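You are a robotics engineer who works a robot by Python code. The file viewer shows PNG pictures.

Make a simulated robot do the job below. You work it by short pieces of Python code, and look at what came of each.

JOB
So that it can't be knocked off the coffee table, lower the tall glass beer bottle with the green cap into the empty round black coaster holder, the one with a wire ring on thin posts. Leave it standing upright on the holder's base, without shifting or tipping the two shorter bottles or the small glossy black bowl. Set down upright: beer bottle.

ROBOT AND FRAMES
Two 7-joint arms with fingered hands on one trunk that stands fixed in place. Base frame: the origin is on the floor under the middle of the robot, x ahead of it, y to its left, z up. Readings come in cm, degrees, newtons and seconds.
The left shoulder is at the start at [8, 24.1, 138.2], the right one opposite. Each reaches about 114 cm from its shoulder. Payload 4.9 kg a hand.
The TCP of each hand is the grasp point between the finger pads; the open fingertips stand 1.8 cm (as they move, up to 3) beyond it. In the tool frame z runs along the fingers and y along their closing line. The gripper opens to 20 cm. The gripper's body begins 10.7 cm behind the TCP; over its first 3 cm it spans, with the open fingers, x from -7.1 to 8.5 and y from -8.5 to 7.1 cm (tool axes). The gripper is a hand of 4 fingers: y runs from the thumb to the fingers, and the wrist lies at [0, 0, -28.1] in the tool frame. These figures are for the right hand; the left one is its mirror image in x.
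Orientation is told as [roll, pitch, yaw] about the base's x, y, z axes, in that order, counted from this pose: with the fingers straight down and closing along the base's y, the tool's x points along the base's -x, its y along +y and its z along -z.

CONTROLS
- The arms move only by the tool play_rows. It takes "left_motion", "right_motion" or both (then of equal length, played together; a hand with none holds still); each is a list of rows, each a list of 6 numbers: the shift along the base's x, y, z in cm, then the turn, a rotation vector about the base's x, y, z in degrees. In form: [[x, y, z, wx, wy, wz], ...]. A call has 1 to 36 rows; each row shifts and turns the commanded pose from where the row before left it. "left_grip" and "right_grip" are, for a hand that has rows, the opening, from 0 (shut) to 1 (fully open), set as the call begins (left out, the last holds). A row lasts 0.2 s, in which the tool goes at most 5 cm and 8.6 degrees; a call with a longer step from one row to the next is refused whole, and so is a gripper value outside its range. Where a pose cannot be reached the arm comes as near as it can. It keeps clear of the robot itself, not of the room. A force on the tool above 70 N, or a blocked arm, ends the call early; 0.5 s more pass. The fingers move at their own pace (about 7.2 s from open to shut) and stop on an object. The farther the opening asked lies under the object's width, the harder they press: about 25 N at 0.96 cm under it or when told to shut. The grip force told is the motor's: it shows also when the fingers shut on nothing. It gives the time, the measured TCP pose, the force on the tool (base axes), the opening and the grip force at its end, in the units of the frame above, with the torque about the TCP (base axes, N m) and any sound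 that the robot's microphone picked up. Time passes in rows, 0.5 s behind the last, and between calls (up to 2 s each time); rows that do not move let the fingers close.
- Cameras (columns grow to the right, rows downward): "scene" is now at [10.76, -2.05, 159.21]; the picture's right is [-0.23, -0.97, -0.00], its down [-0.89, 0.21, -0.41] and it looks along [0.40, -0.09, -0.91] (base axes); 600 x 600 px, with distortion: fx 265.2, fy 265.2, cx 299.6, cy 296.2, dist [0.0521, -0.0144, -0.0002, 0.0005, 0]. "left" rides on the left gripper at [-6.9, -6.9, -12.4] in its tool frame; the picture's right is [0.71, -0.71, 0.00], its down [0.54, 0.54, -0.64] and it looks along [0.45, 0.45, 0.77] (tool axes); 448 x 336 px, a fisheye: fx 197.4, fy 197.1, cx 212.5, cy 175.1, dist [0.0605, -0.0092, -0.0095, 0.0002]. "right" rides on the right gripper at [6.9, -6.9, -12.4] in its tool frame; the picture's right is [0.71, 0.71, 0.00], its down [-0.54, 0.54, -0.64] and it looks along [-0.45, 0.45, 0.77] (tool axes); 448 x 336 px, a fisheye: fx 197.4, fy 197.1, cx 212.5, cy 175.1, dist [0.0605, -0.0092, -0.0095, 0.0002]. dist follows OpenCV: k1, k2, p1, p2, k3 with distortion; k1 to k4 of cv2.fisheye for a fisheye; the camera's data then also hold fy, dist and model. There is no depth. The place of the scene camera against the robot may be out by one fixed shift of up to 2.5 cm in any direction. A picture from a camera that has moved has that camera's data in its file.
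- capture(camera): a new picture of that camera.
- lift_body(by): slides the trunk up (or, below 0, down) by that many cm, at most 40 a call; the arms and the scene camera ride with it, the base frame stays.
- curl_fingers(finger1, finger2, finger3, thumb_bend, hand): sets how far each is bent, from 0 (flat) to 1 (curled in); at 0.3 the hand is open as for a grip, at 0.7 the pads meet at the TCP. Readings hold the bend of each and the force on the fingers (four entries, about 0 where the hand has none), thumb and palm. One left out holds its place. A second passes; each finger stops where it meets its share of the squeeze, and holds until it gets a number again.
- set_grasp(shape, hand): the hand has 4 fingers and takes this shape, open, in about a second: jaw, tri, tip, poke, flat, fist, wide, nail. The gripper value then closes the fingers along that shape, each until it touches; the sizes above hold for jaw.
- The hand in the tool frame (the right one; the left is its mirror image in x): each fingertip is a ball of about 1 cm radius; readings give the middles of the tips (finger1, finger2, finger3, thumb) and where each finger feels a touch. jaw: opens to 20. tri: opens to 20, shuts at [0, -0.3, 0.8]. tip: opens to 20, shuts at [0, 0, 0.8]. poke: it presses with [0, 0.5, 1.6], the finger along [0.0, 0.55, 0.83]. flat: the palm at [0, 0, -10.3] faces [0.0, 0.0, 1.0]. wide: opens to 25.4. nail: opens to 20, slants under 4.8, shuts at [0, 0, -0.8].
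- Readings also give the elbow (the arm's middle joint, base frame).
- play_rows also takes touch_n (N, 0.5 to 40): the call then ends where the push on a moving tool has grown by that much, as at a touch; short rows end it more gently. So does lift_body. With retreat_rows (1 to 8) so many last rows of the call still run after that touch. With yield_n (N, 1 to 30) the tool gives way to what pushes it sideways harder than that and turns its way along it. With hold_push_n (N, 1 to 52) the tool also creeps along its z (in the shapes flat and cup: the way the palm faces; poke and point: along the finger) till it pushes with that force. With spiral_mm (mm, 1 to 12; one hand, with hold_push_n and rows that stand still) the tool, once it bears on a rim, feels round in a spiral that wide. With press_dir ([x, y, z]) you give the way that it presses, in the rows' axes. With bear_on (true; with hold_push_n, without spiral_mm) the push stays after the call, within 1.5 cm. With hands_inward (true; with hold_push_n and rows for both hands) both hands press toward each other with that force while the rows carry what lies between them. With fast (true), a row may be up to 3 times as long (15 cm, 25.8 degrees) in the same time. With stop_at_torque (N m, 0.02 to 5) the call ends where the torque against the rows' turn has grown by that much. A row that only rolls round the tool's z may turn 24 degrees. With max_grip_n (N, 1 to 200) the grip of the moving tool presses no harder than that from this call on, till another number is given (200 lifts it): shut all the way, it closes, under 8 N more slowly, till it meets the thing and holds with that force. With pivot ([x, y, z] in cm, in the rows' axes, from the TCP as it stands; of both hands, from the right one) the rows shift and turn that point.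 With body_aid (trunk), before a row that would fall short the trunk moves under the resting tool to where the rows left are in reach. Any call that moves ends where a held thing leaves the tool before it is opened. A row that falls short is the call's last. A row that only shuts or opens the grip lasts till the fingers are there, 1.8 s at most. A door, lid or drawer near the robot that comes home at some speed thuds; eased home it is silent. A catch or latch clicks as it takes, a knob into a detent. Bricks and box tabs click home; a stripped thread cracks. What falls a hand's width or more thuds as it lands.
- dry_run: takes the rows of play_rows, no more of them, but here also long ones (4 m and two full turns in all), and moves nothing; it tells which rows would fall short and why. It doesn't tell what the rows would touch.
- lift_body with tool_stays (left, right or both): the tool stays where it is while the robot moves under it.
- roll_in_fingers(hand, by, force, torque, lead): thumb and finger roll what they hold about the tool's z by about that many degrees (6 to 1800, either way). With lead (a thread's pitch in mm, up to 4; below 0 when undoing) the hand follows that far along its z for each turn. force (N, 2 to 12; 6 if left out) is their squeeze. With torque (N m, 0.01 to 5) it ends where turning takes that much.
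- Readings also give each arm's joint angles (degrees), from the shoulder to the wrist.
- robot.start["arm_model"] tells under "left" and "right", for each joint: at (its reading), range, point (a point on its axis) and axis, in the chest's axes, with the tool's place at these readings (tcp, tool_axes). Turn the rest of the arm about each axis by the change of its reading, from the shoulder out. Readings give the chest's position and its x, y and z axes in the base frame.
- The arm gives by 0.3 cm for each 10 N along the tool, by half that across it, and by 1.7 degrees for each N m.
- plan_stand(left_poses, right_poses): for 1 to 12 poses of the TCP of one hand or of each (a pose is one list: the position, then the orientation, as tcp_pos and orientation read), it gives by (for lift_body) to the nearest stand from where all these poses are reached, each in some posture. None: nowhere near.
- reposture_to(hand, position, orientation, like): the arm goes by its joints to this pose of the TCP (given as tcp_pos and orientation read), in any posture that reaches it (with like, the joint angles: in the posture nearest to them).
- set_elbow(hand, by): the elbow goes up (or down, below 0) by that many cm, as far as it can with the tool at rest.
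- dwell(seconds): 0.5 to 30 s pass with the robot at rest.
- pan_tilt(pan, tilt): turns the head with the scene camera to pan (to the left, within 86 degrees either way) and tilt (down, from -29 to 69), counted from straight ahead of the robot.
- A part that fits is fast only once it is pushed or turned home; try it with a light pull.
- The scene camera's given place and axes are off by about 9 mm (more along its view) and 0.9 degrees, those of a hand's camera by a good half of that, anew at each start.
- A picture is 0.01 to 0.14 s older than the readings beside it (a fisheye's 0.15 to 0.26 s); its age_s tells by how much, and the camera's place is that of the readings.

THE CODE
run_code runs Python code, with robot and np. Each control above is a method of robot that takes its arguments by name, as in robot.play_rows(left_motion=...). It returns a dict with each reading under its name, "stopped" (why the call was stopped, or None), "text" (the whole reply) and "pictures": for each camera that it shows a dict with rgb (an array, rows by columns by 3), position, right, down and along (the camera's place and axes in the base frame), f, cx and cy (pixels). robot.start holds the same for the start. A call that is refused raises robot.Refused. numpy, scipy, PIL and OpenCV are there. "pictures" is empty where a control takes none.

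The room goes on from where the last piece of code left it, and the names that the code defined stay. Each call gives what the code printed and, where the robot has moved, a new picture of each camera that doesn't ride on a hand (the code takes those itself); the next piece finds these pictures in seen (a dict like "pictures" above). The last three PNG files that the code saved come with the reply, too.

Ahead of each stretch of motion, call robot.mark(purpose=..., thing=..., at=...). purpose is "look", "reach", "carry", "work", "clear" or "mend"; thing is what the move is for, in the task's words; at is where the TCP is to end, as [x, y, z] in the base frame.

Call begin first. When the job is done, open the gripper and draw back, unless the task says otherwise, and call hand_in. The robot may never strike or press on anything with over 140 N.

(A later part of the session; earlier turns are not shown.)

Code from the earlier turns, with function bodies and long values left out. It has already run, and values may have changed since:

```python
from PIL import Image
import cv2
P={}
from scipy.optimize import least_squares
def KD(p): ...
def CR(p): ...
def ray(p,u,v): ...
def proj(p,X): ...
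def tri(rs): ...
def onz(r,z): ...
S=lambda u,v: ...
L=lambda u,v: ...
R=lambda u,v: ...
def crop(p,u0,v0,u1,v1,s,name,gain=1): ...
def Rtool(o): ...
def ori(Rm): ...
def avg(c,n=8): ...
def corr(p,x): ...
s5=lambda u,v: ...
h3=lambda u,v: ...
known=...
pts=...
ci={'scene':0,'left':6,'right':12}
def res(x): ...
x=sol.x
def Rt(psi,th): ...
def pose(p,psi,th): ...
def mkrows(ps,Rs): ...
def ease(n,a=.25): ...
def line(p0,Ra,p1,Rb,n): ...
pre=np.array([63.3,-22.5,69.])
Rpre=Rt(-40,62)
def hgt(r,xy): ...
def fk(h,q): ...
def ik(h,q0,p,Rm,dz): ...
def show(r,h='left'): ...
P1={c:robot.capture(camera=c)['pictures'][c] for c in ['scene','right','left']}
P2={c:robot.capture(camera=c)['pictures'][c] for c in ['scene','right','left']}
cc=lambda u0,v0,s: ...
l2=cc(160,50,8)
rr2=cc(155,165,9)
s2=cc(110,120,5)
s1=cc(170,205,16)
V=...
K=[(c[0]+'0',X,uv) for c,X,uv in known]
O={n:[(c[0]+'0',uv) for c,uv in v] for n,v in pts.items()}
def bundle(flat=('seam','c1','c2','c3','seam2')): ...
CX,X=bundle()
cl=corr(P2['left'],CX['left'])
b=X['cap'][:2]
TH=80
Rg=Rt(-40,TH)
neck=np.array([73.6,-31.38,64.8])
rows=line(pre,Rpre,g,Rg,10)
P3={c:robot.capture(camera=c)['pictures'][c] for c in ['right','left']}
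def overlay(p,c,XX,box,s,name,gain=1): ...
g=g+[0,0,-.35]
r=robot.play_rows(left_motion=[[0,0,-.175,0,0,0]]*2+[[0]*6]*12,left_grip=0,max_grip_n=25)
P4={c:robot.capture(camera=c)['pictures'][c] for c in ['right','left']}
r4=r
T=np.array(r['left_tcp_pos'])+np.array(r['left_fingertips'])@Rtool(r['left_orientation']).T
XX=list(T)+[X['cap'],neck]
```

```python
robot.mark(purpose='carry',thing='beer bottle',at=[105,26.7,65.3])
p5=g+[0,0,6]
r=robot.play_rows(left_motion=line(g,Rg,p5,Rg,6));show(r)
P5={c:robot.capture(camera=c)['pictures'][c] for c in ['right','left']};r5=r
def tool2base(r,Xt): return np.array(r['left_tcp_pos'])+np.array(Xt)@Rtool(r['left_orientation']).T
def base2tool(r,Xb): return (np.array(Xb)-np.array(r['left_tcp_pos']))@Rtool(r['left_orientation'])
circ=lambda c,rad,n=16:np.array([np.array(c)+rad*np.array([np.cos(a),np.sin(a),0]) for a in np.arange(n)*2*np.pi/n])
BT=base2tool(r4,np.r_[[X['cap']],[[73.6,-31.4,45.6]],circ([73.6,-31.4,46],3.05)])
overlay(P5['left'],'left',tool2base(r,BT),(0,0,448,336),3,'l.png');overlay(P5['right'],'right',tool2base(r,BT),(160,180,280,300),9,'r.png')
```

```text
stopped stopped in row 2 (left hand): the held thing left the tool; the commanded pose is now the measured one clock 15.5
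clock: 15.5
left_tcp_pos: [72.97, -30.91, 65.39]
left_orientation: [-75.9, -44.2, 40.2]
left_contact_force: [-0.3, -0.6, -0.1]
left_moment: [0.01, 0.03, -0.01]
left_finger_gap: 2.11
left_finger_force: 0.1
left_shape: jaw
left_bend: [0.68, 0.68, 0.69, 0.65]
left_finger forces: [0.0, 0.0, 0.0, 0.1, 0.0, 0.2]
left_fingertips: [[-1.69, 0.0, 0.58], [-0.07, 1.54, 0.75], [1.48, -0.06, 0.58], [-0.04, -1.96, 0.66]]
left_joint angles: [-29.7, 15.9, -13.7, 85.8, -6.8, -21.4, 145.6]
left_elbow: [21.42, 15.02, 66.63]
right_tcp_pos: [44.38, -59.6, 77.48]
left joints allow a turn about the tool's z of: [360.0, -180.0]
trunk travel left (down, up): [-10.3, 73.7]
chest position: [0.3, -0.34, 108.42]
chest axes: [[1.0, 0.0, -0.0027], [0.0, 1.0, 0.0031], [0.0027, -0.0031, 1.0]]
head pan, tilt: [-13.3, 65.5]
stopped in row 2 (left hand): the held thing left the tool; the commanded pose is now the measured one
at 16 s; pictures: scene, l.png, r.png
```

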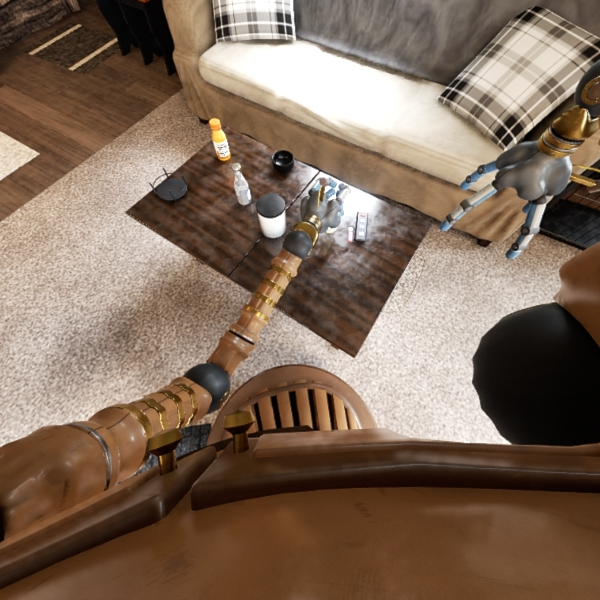

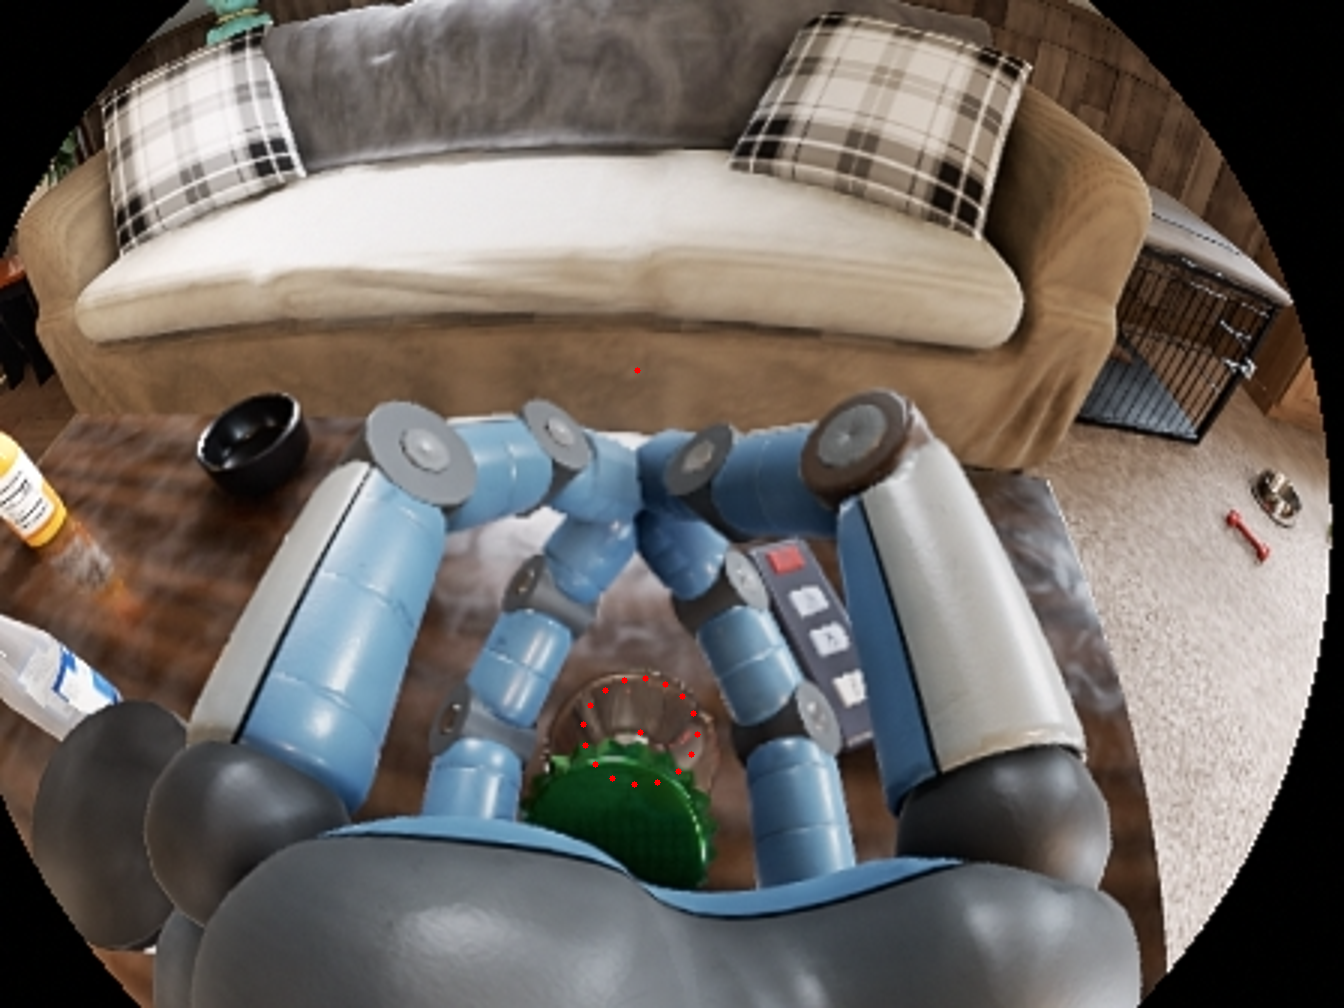

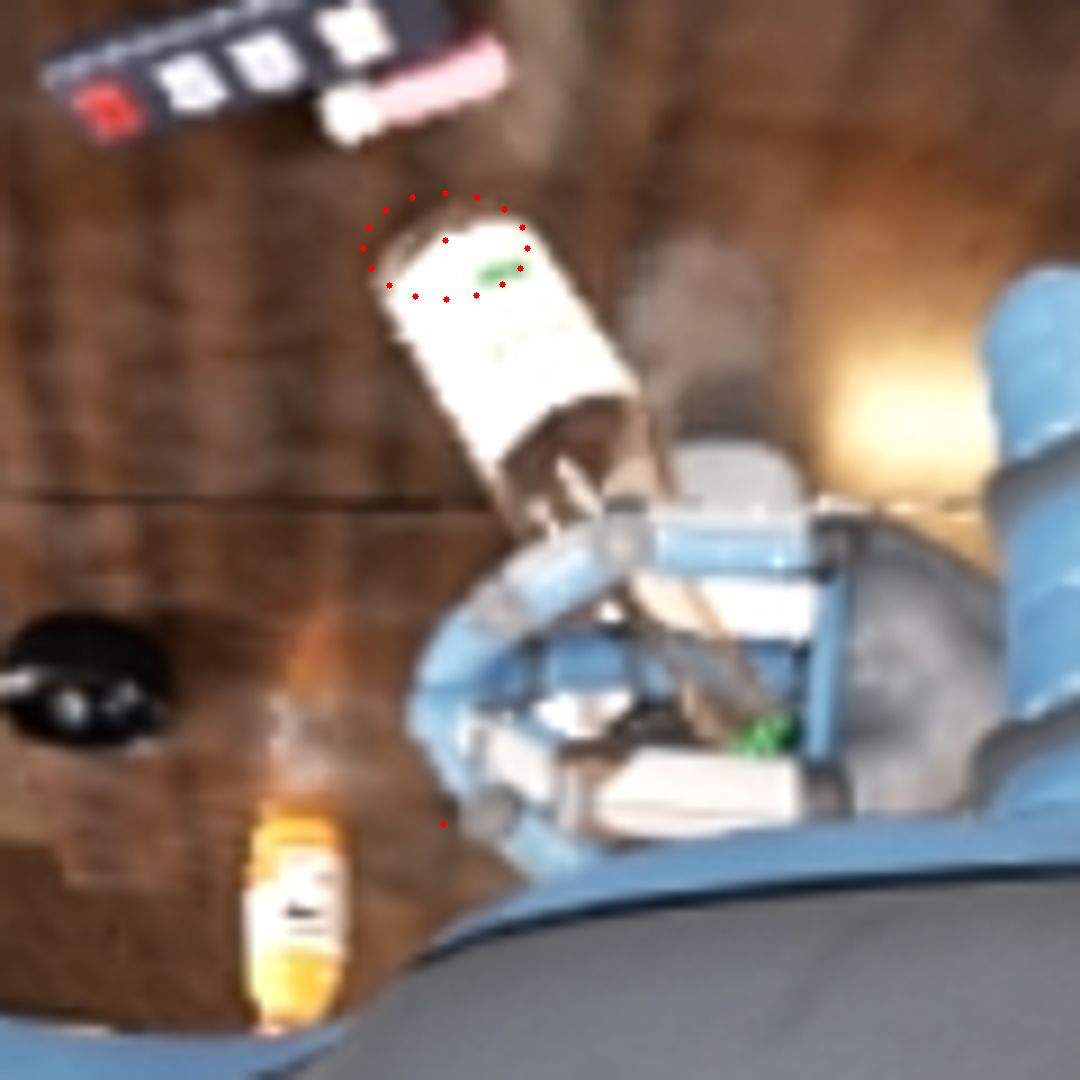

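```python
rr={c:robot.capture(camera=c) for c in ['right','left','scene']};P6={c:rr[c]['pictures'][c] for c in rr};r6=rr['left'];show(r6)
Image.fromarray(P6['left']['rgb']).resize((1344,1008),Image.BICUBIC).save('l.png');crop(P6['right'],160,180,280,300,9,'r.png');crop(P6['scene'],280,160,380,260,10,'a.png')
```

```text
Traceback (most recent call last):
  File "code13", line 2, in <module>
    rr={c:robot.capture(camera=c) for c in ['right','left','scene']};P6={c:rr[c]['pictures'][c] for c in rr};r6=rr['left'];show(r6)
                                                                                                                           ~~~~^^^^
  File "code7", line 3, in show
    print('stopped',r['stopped'],'clock',r['clock'])
                                         ~^^^^^^^^^
KeyError: 'clock'
at 16 s; pictures: none, as the robot has not moved
```

```python
print(r6['text'])
Image.fromarray(P6['left']['rgb']).resize((1344,1008),Image.BICUBIC).save('l.png');crop(P6['right'],160,180,280,300,9,'r.png');crop(P6['scene'],280,160,380,260,10,'a.png')
print(np.abs(P6['right']['rgb'].astype(float)-P5['right']['rgb']).max())
```

```text
taken
168.0
at 16 s; pictures: l.png, r.png, a.png
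```

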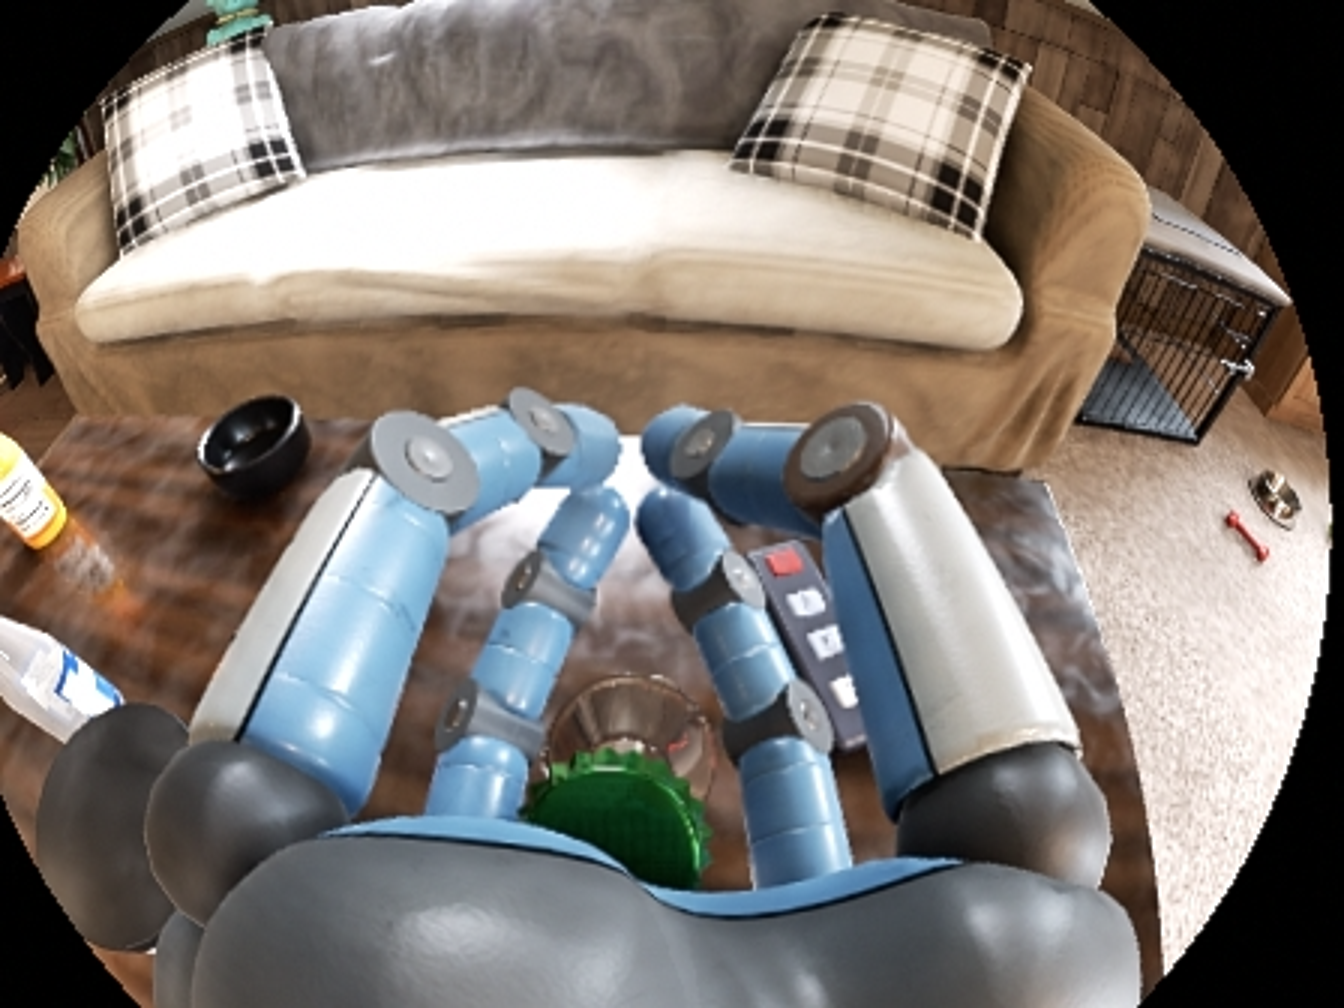

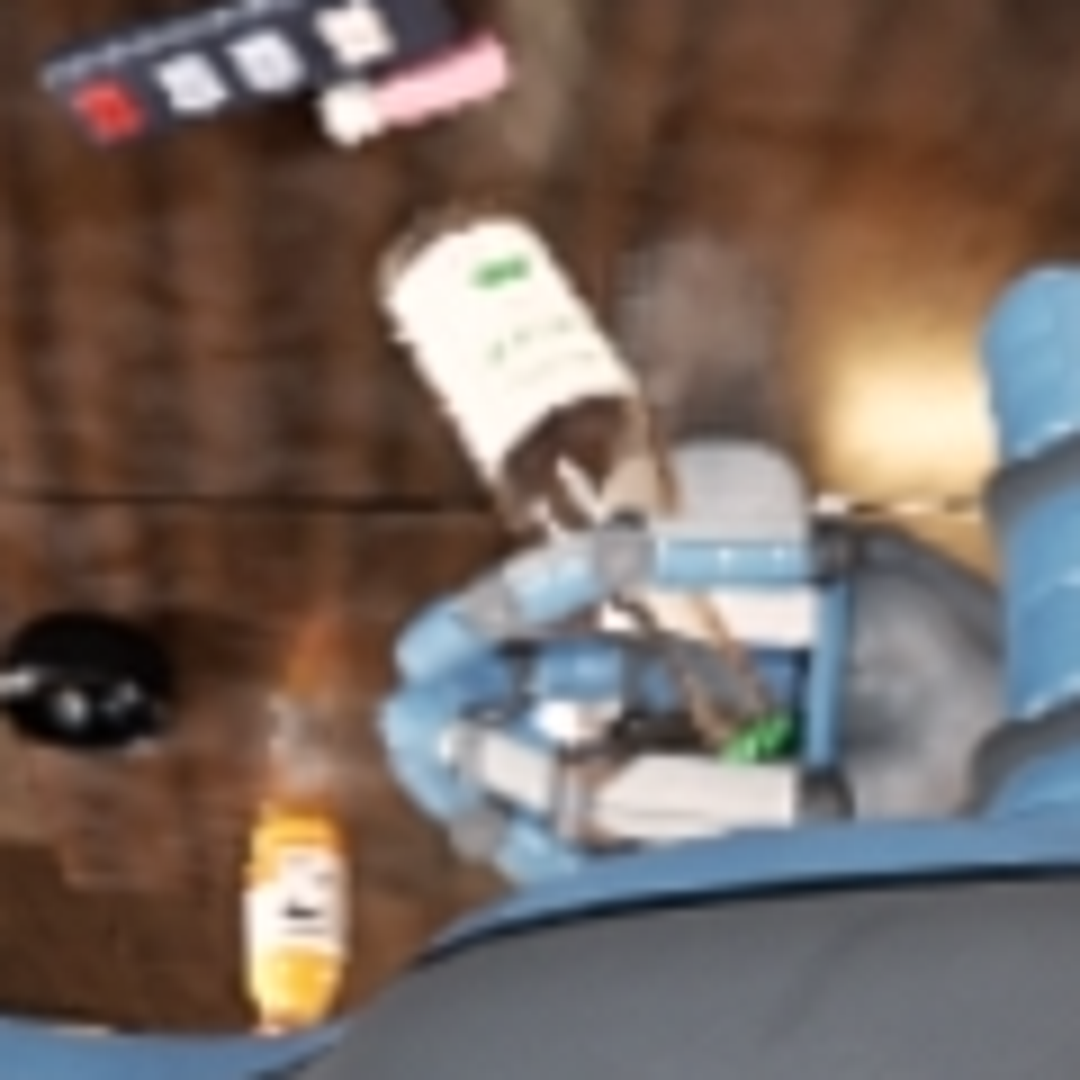

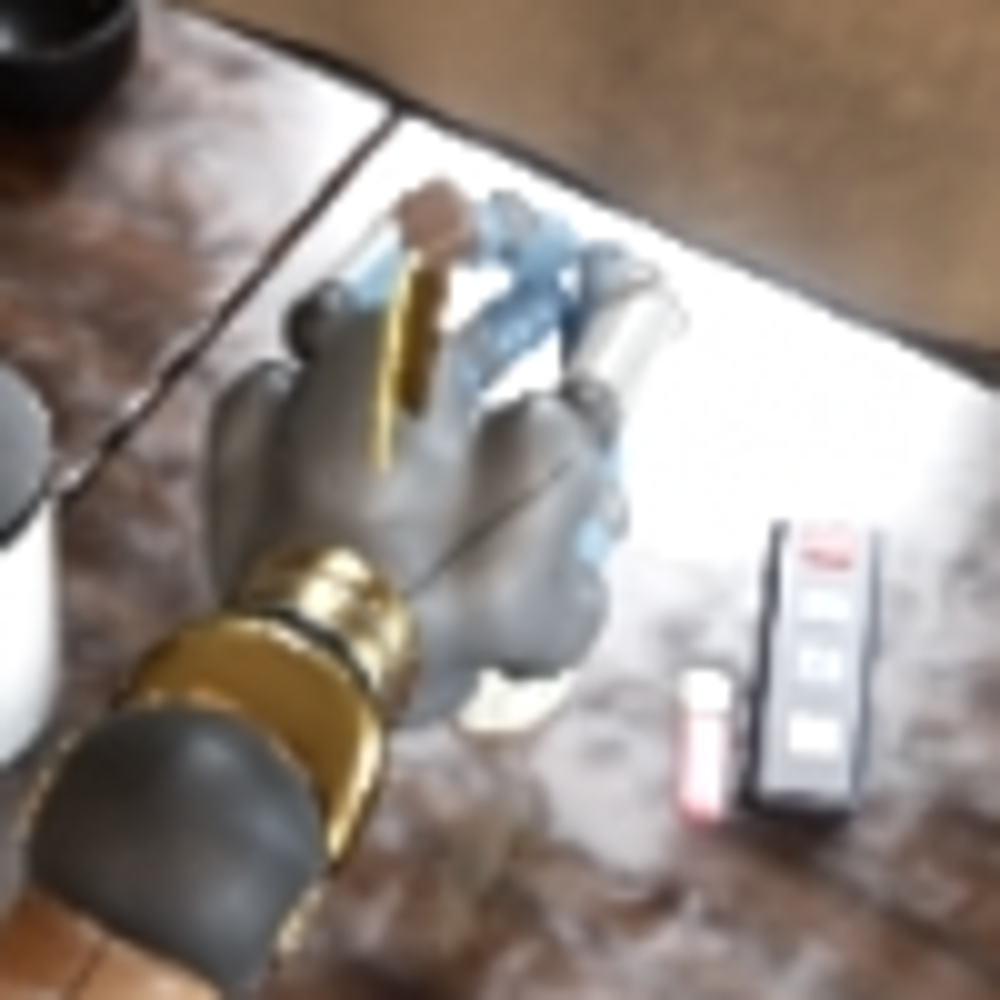

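```python
cl=corr(P6['left'],CX['left']);cr=corr(P6['right'],CX['right']);r9=cc(160,180,9)
cap6,e=tri([ray(cl,*h3(616,832)),ray(cr,*r9(762,742))]);print(cap6,e,base2tool(r5,cap6))
sh,e=tri([ray(cl,*h3(628,762)),ray(cr,*r9(592,485))]);print(sh,e)
ax=(cap6-sh)/np.linalg.norm(cap6-sh);print(ax,np.degrees(np.arccos(ax[2])),np.degrees(np.arctan2(-ax[1],-ax[0])),cap6-22.9*ax)
print(onz(ray(cr,*r9(447,243)),46.9))
p=np.array(r5['left_tcp_pos']);Rc=Rtool(r5['left_orientation'])
for th in (27,30,33,36):
    Rh=Rt(2,th);ph=np.array([105.0,26.7,66.5])-1.0*Rh[:,2]
    print(th,robot.dry_run(left_motion=mkrows([p,p+[0,0,1],p+[0,0,23],ph+[0,0,20],ph],[Rc,Rt(-40,th),Rt(-40,th),Rh,Rh]))['text'],ik('left',np.array([0,45,0,40,0,-50,135.]),ph,Rh,-29.75),ik('left',np.array([0,45,0,40,0,-50,135.]),ph,Rh,-39.75))
```

```text
[ 66.52 -25.05  67.16] [0.08, 0.08] [-0.42  0.1  -8.88]
[ 70.   -27.87  57.33] [0.1, 0.1]
[-0.32  0.26  0.91] 24.469826567860828 -39.0651150195188 [ 73.89 -31.03  46.32]
[ 73.27 -31.61  46.9 ]
27 every row is in reach
left fingertips at the last pose, as now bent (base frame): [[105.8, 27.6, 67.1], [104.2, 27.4, 66.3], [104.2, 25.7, 66.3], [105.8, 25.7, 67.1]] (array([  1.35,  65.09,   0.12,  29.11,  -0.51, -67.31, 135.63]), np.float64(0.04010992351533105), array([50.29, 25.24, 93.41])) (array([  1.31,  67.69,   0.19,  37.67,  -0.55, -78.49, 135.53]), np.float64(0.01418052267722203), array([50.93, 25.23, 85.34]))
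30 every row is in reach
left fingertips at the last pose, as now bent (base frame): [[105.7, 27.6, 67.1], [104.2, 27.4, 66.3], [104.2, 25.8, 66.2], [105.8, 25.7, 67.1]] (array([  1.31,  60.67,   0.21,  36.97,  -0.59, -67.76, 135.59]), np.float64(0.011175013106135069), array([49.01, 25.17, 90.19])) (array([  1.27,  64.02,   0.25,  44.17,  -0.62, -78.31, 135.49]), np.float64(0.01716543000947013), array([50.  , 25.17, 82.62]))
33 every row is in reach
left fingertips at the last pose, as now bent (base frame): [[105.7, 27.6, 67.2], [104.2, 27.4, 66.2], [104.2, 25.8, 66.2], [105.8, 25.7, 67.2]] (array([  1.27,  57.17,   0.27,  42.78,  -0.65, -67.08, 135.56]), np.float64(0.010280783539457161), array([47.82, 25.12, 87.72])) (array([  1.23,  60.88,   0.3 ,  49.42,  -0.67, -77.42, 135.47]), np.float64(0.024839672620728948), array([49.08, 25.13, 80.34]))
36 every row is in reach
left fingertips at the last pose, as now bent (base frame): [[105.7, 27.6, 67.2], [104.3, 27.4, 66.2], [104.3, 25.8, 66.1], [105.7, 25.7, 67.2]] (array([  1.23,  54.17,   0.32,  47.44,  -0.71, -65.74, 135.54]), np.float64(0.01709654372758962), array([46.69, 25.06, 85.66])) (array([  1.19,  58.07,   0.34,  53.85,  -0.71, -76.05, 135.44]), np.float64(0.02954175956408278), array([48.14, 25.08, 78.34]))
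at 16 s; pictures: scene
```

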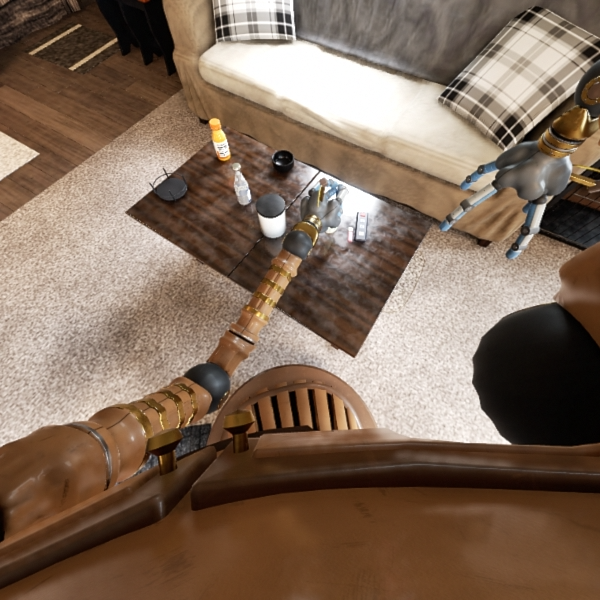

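```python
d=np.array([np.cos(np.radians(-41)),np.sin(np.radians(-41)),0]);p7=p+5*d+[0,0,1.0]
robot.mark(purpose='mend',thing='beer bottle',at=[float(v) for v in p7])
r=robot.play_rows(left_motion=line(p,Rc,p7,Rc,15)+[[0]*6]*4,left_grip=0.12);show(r);r7=r
def snap(): return {c:robot.capture(camera=c)['pictures'][c] for c in ['right','left','scene']}
P7=snap()
Image.fromarray(P7['left']['rgb']).resize((1344,1008),Image.BICUBIC).save('l.png');crop(P7['right'],150,180,270,300,9,'r.png')
```

```text
stopped None clock 20.4
clock: 20.4
left_tcp_pos: [76.81, -34.26, 66.32]
left_orientation: [-75.9, -44.2, 40.2]
left_contact_force: [-0.2, -0.4, 0.1]
left_mean force: [0.34, -0.02, 0.16]
left_moment: [0.0, 0.02, -0.02]
left_finger_gap: 2.37
left_finger_force: 0.1
left_shape: jaw
left_bend: [0.65, 0.65, 0.65, 0.65]
left_finger forces: [0.1, 0.0, 0.0, 0.0, 0.0, 0.0]
left_fingertips: [[-2.15, -0.01, 0.82], [0.01, 2.24, 0.94], [2.07, 0.0, 0.87], [-0.03, -2.11, 0.75]]
left_joint angles: [-32.2, 22.6, -12.0, 77.4, -7.9, -19.8, 147.6]
left_elbow: [25.3, 12.0, 68.87]
right_tcp_pos: [44.38, -59.61, 77.48]
left joints allow a turn about the tool's z of: [360.0, -180.0]
trunk travel left (down, up): [-10.3, 73.7]
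chest position: [0.33, -0.35, 108.42]
chest axes: [[1.0, 0.0, -0.0029], [0.0, 1.0, 0.0033], [0.0029, -0.0033, 1.0]]
head pan, tilt: [-13.3, 65.5]
at 20 s; pictures: scene, l.png, r.png
```

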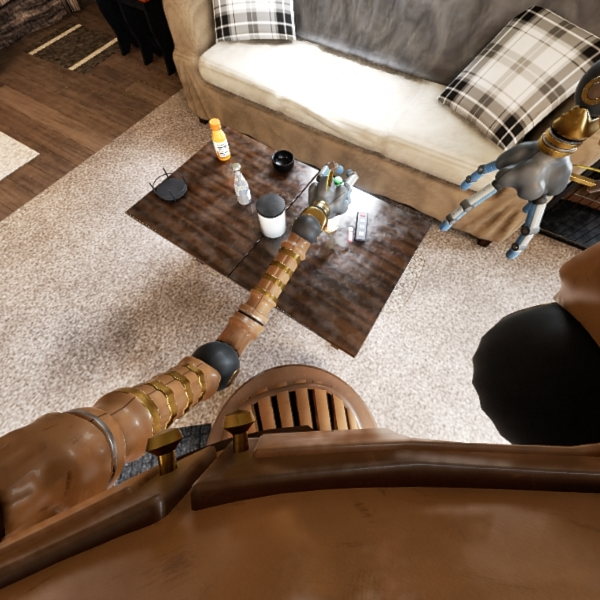

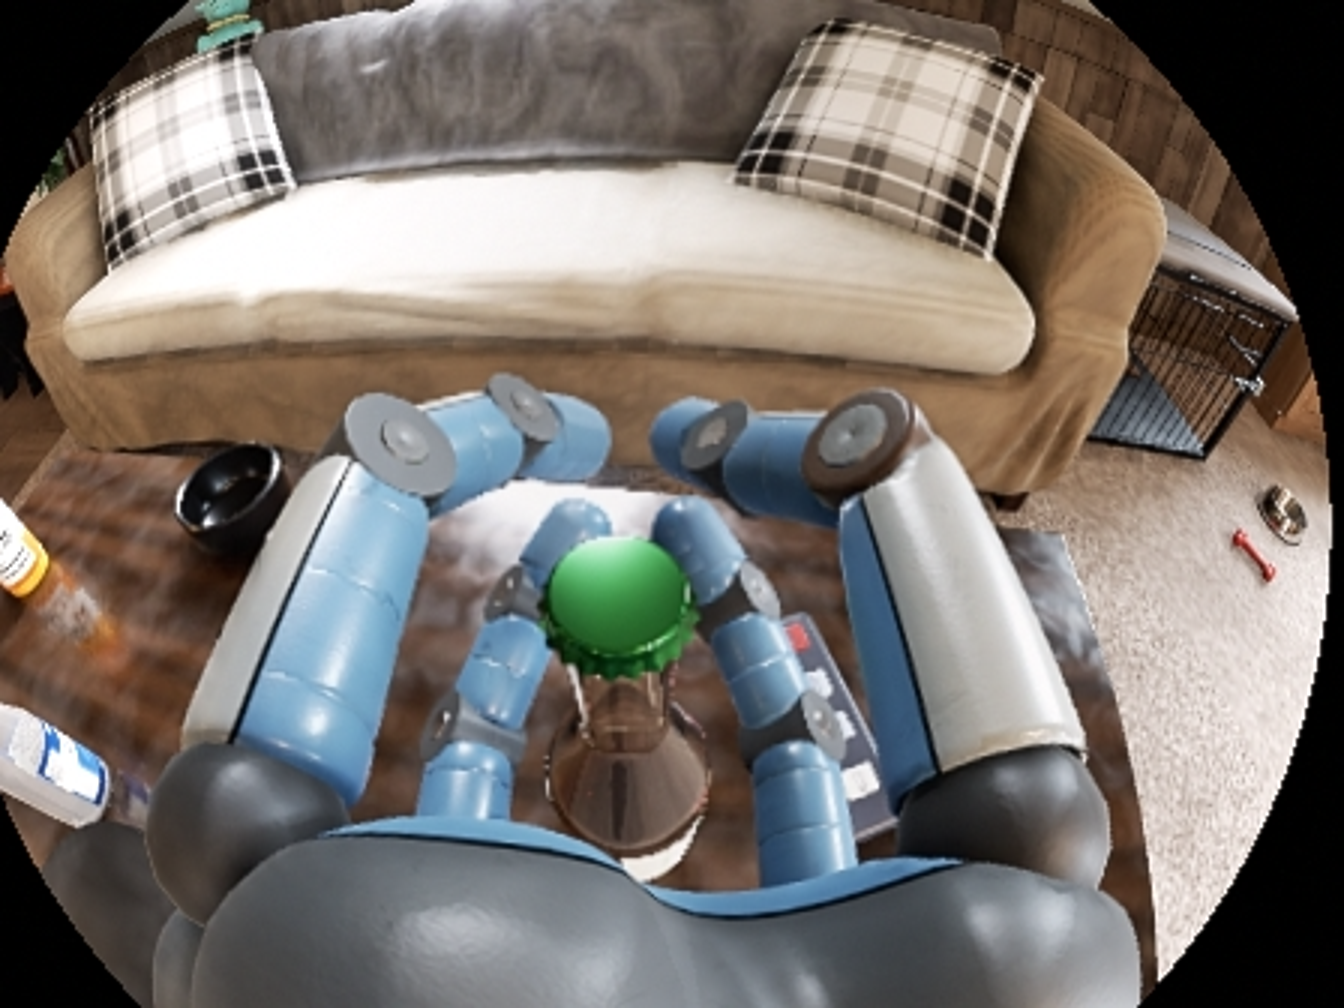

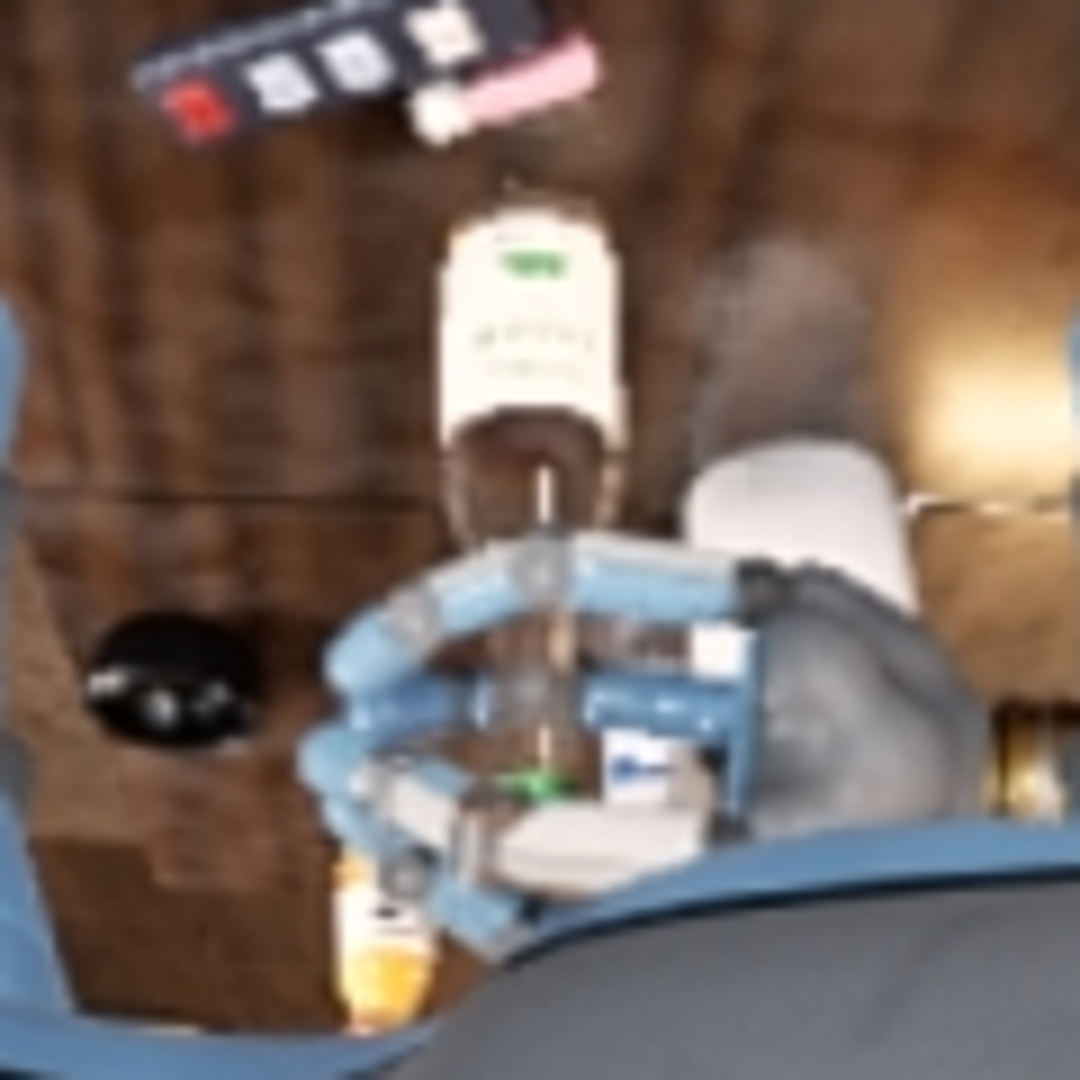

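```python
P7b=snap();print(np.abs(P7b['left']['rgb'][170:290,170:250].astype(float)-P7['left']['rgb'][170:290,170:250]).mean())
cl=corr(P7['left'],CX['left']);cap7=onz(ray(cl,*h3(617,593)),68.98);print(cap7,onz(ray(cl,*h3(619,613)),68.25))
assert np.linalg.norm(cap7[:2]-X['cap'][:2])<0.8
TH=28;Rg=Rt(-40,TH);neck=np.r_[cap7[:2],65.3];g=neck-0.95*Rg[:,2]
rows=line(p7,Rc,g,Rg,16)
print(robot.dry_run(left_motion=rows)['text'])
robot.mark(purpose='mend',thing='beer bottle',at=[float(v) for v in g])
r=robot.play_rows(left_motion=[[0]*6]+rows,left_grip=0.42);show(r);r8=r
P8=snap()
T=tool2base(r,r['left_fingertips']);print(T,T.mean(0));XX=list(T)+[cap7,neck]
overlay(P8['left'],'left',XX,(0,0,448,336),3,'l.png');overlay(P8['right'],'right',XX,(150,180,270,300),9,'r.png')
```

```text
3.339027777777778
[ 73.44 -31.24  68.98] [ 73.44 -31.26  68.25]
every row is in reach
left fingertips at the last pose, as now bent (base frame): [[75.4, -30.9, 66.2], [73.3, -29.2, 64.7], [71.4, -31.5, 64.8], [73.4, -33.2, 66.2]]
stopped None clock 25.2
clock: 25.2
left_tcp_pos: [73.16, -30.88, 66.14]
left_orientation: [-20.4, -19.1, 8.8]
left_contact_force: [0.0, -0.4, -0.3]
left_moment: [0.04, 0.04, 0.0]
left_finger_gap: 8.39
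left_finger_force: 0.1
left_shape: jaw
left_bend: [0.53, 0.53, 0.53, 0.53]
left_finger forces: [0.0, 0.0, 0.0, 0.1, 0.0, 0.0]
left_fingertips: [[-5.14, 0.02, 0.78], [-0.09, 5.22, 0.81], [5.25, 0.02, 0.79], [-0.04, -5.12, 0.8]]
left_joint angles: [-31.7, 41.9, -14.5, 73.8, 7.2, -86.6, 141.7]
left_elbow: [35.46, 5.9, 78.16]
right_tcp_pos: [44.38, -59.61, 77.48]
left joints allow a turn about the tool's z of: [360.0, -40.0]
trunk travel left (down, up): [-10.3, 73.7]
chest position: [0.38, -0.39, 108.43]
chest axes: [[1.0, 0.0, -0.0033], [0.0, 1.0, 0.0035], [0.0033, -0.0035, 1.0]]
head pan, tilt: [-13.3, 65.5]
[[ 78.24 -30.35  67.12]
 [ 73.37 -26.18  63.73]
 [ 68.54 -31.86  63.72]
 [ 73.64 -35.94  67.13]] [ 73.45 -31.08  65.43]
at 25 s; pictures: scene, l.png, r.png
```

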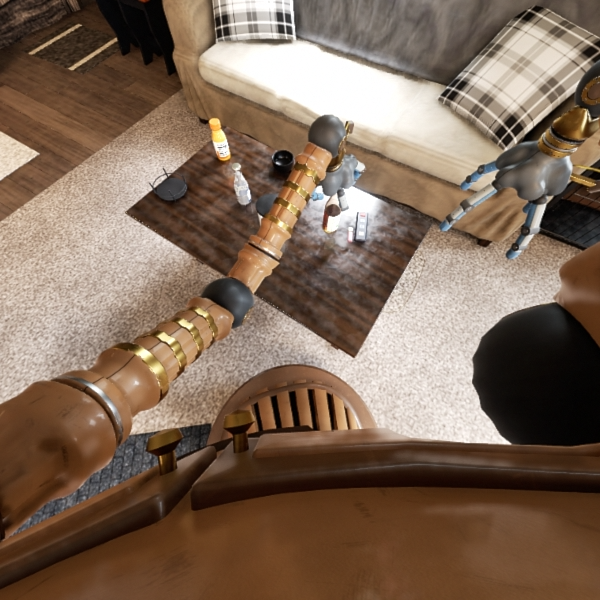

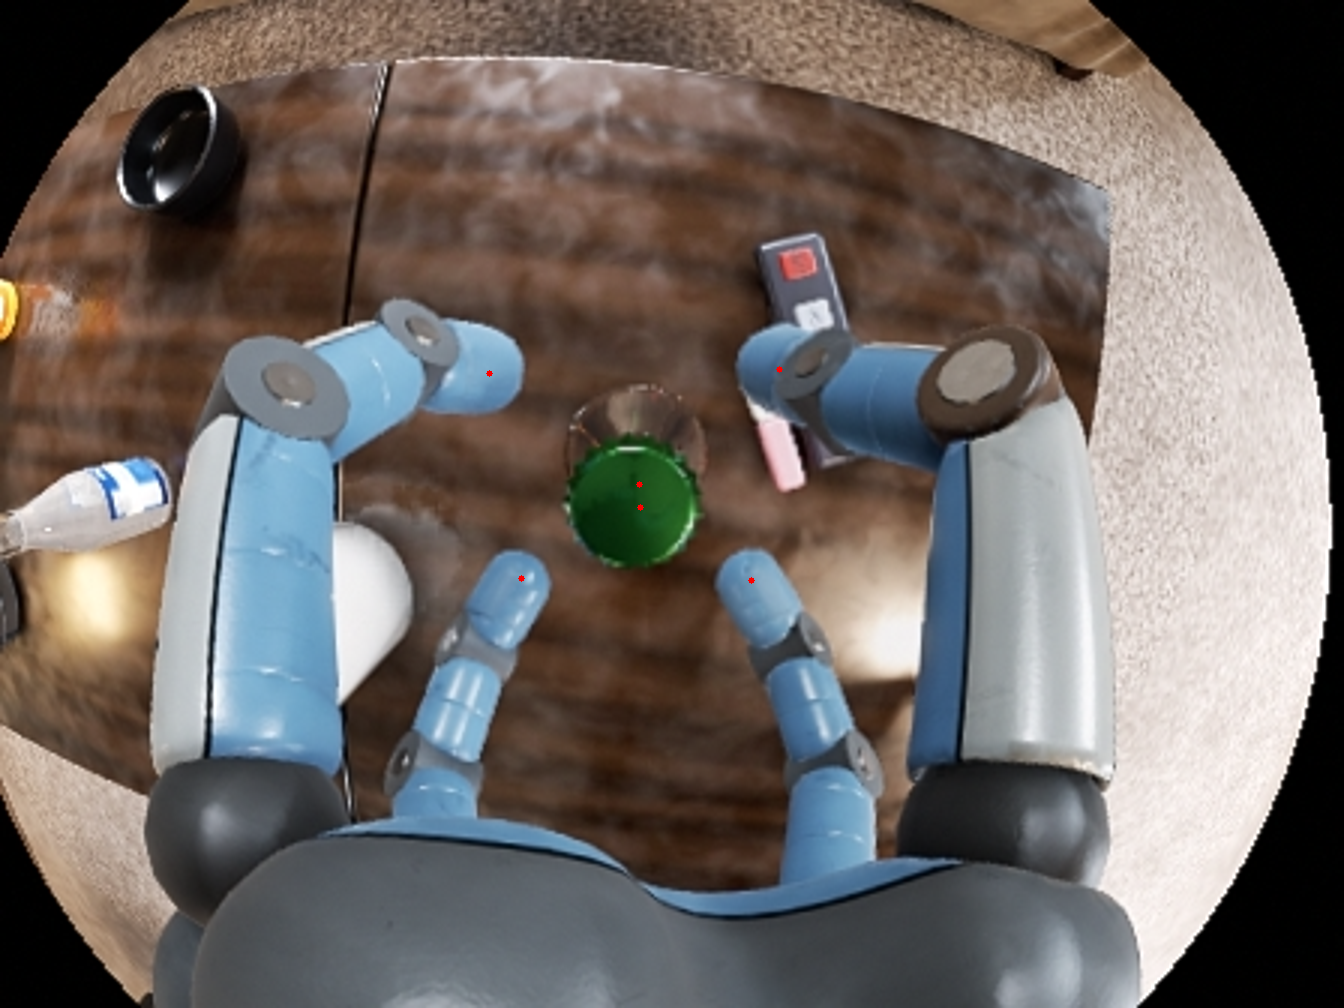

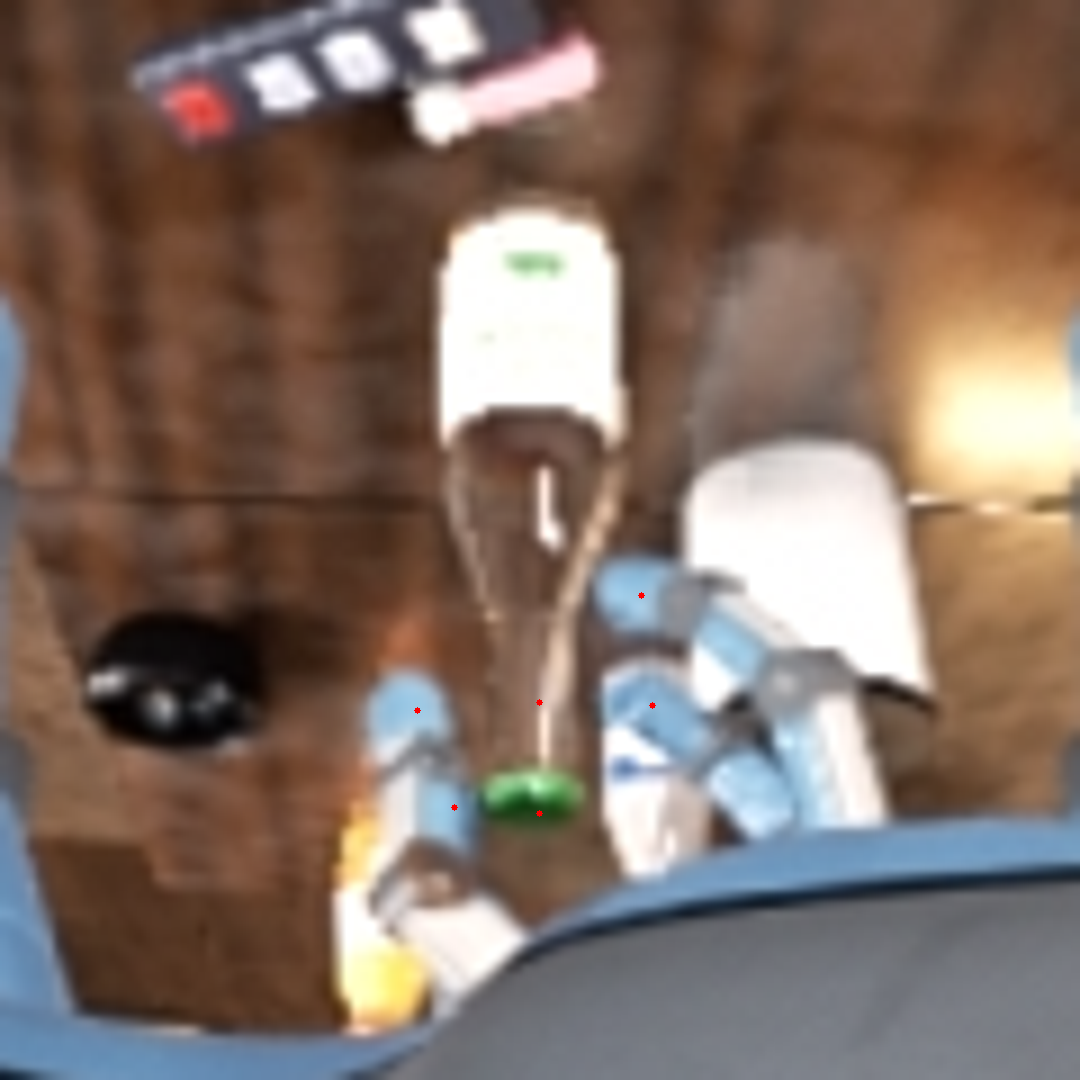

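```python
robot.mark(purpose='reach',thing='beer bottle',at=[float(v) for v in g])
r=robot.play_rows(left_motion=[[0]*6]*13,left_grip=0,max_grip_n=12);show(r);r9_=r
P9=snap()
T=tool2base(r,r['left_fingertips']);print(T,T.mean(0));XX=list(T)+[cap7,neck]
overlay(P9['left'],'left',XX,(0,0,448,336),3,'l.png');overlay(P9['right'],'right',XX,(150,180,270,300),9,'r.png')
```

```text
stopped None clock 31.4
clock: 31.4
left_tcp_pos: [73.14, -31.1, 65.99]
left_orientation: [-20.3, -19.0, 8.8]
left_contact_force: [-0.3, 0.5, 0.4]
left_mean force: [-0.03, -0.16, 0.09]
left_moment: [0.03, 0.06, 0.02]
left_finger_gap: 2.47
left_finger_force: 8.8
left_shape: jaw
left_bend: [0.66, 0.66, 0.66, 0.65]
left_finger forces: [8.0, 6.3, 5.9, 0.0, 6.5, 0.0]
left_fingertips: [[-2.04, 0.01, 0.81], [0.02, 2.21, 0.68], [2.02, -0.05, 0.66], [0.06, -1.96, 0.83]]
left_touch: [[-1.45, -0.12, 0.54], [0.09, 1.46, 0.87], [1.31, 0.12, 0.9], [-0.09, -1.31, 0.68]]
left_joint angles: [-31.8, 42.1, -14.5, 73.6, 7.2, -86.6, 141.7]
left_elbow: [35.34, 5.75, 77.73]
right_tcp_pos: [44.4, -59.61, 77.46]
left joints allow a turn about the tool's z of: [360.0, -40.0]
trunk travel left (down, up): [-10.3, 73.7]
chest position: [0.41, -0.41, 108.43]
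chest axes: [[1.0, 0.0, -0.0036], [0.0, 1.0, 0.0037], [0.0036, -0.0037, 1.0]]
head pan, tilt: [-13.3, 65.5]
[[ 75.33 -31.04  65.93]
 [ 73.29 -29.22  64.66]
 [ 71.49 -31.63  64.76]
 [ 73.44 -33.2   65.88]] [ 73.39 -31.27  65.31]
at 31 s; pictures: scene, l.png, r.png
```

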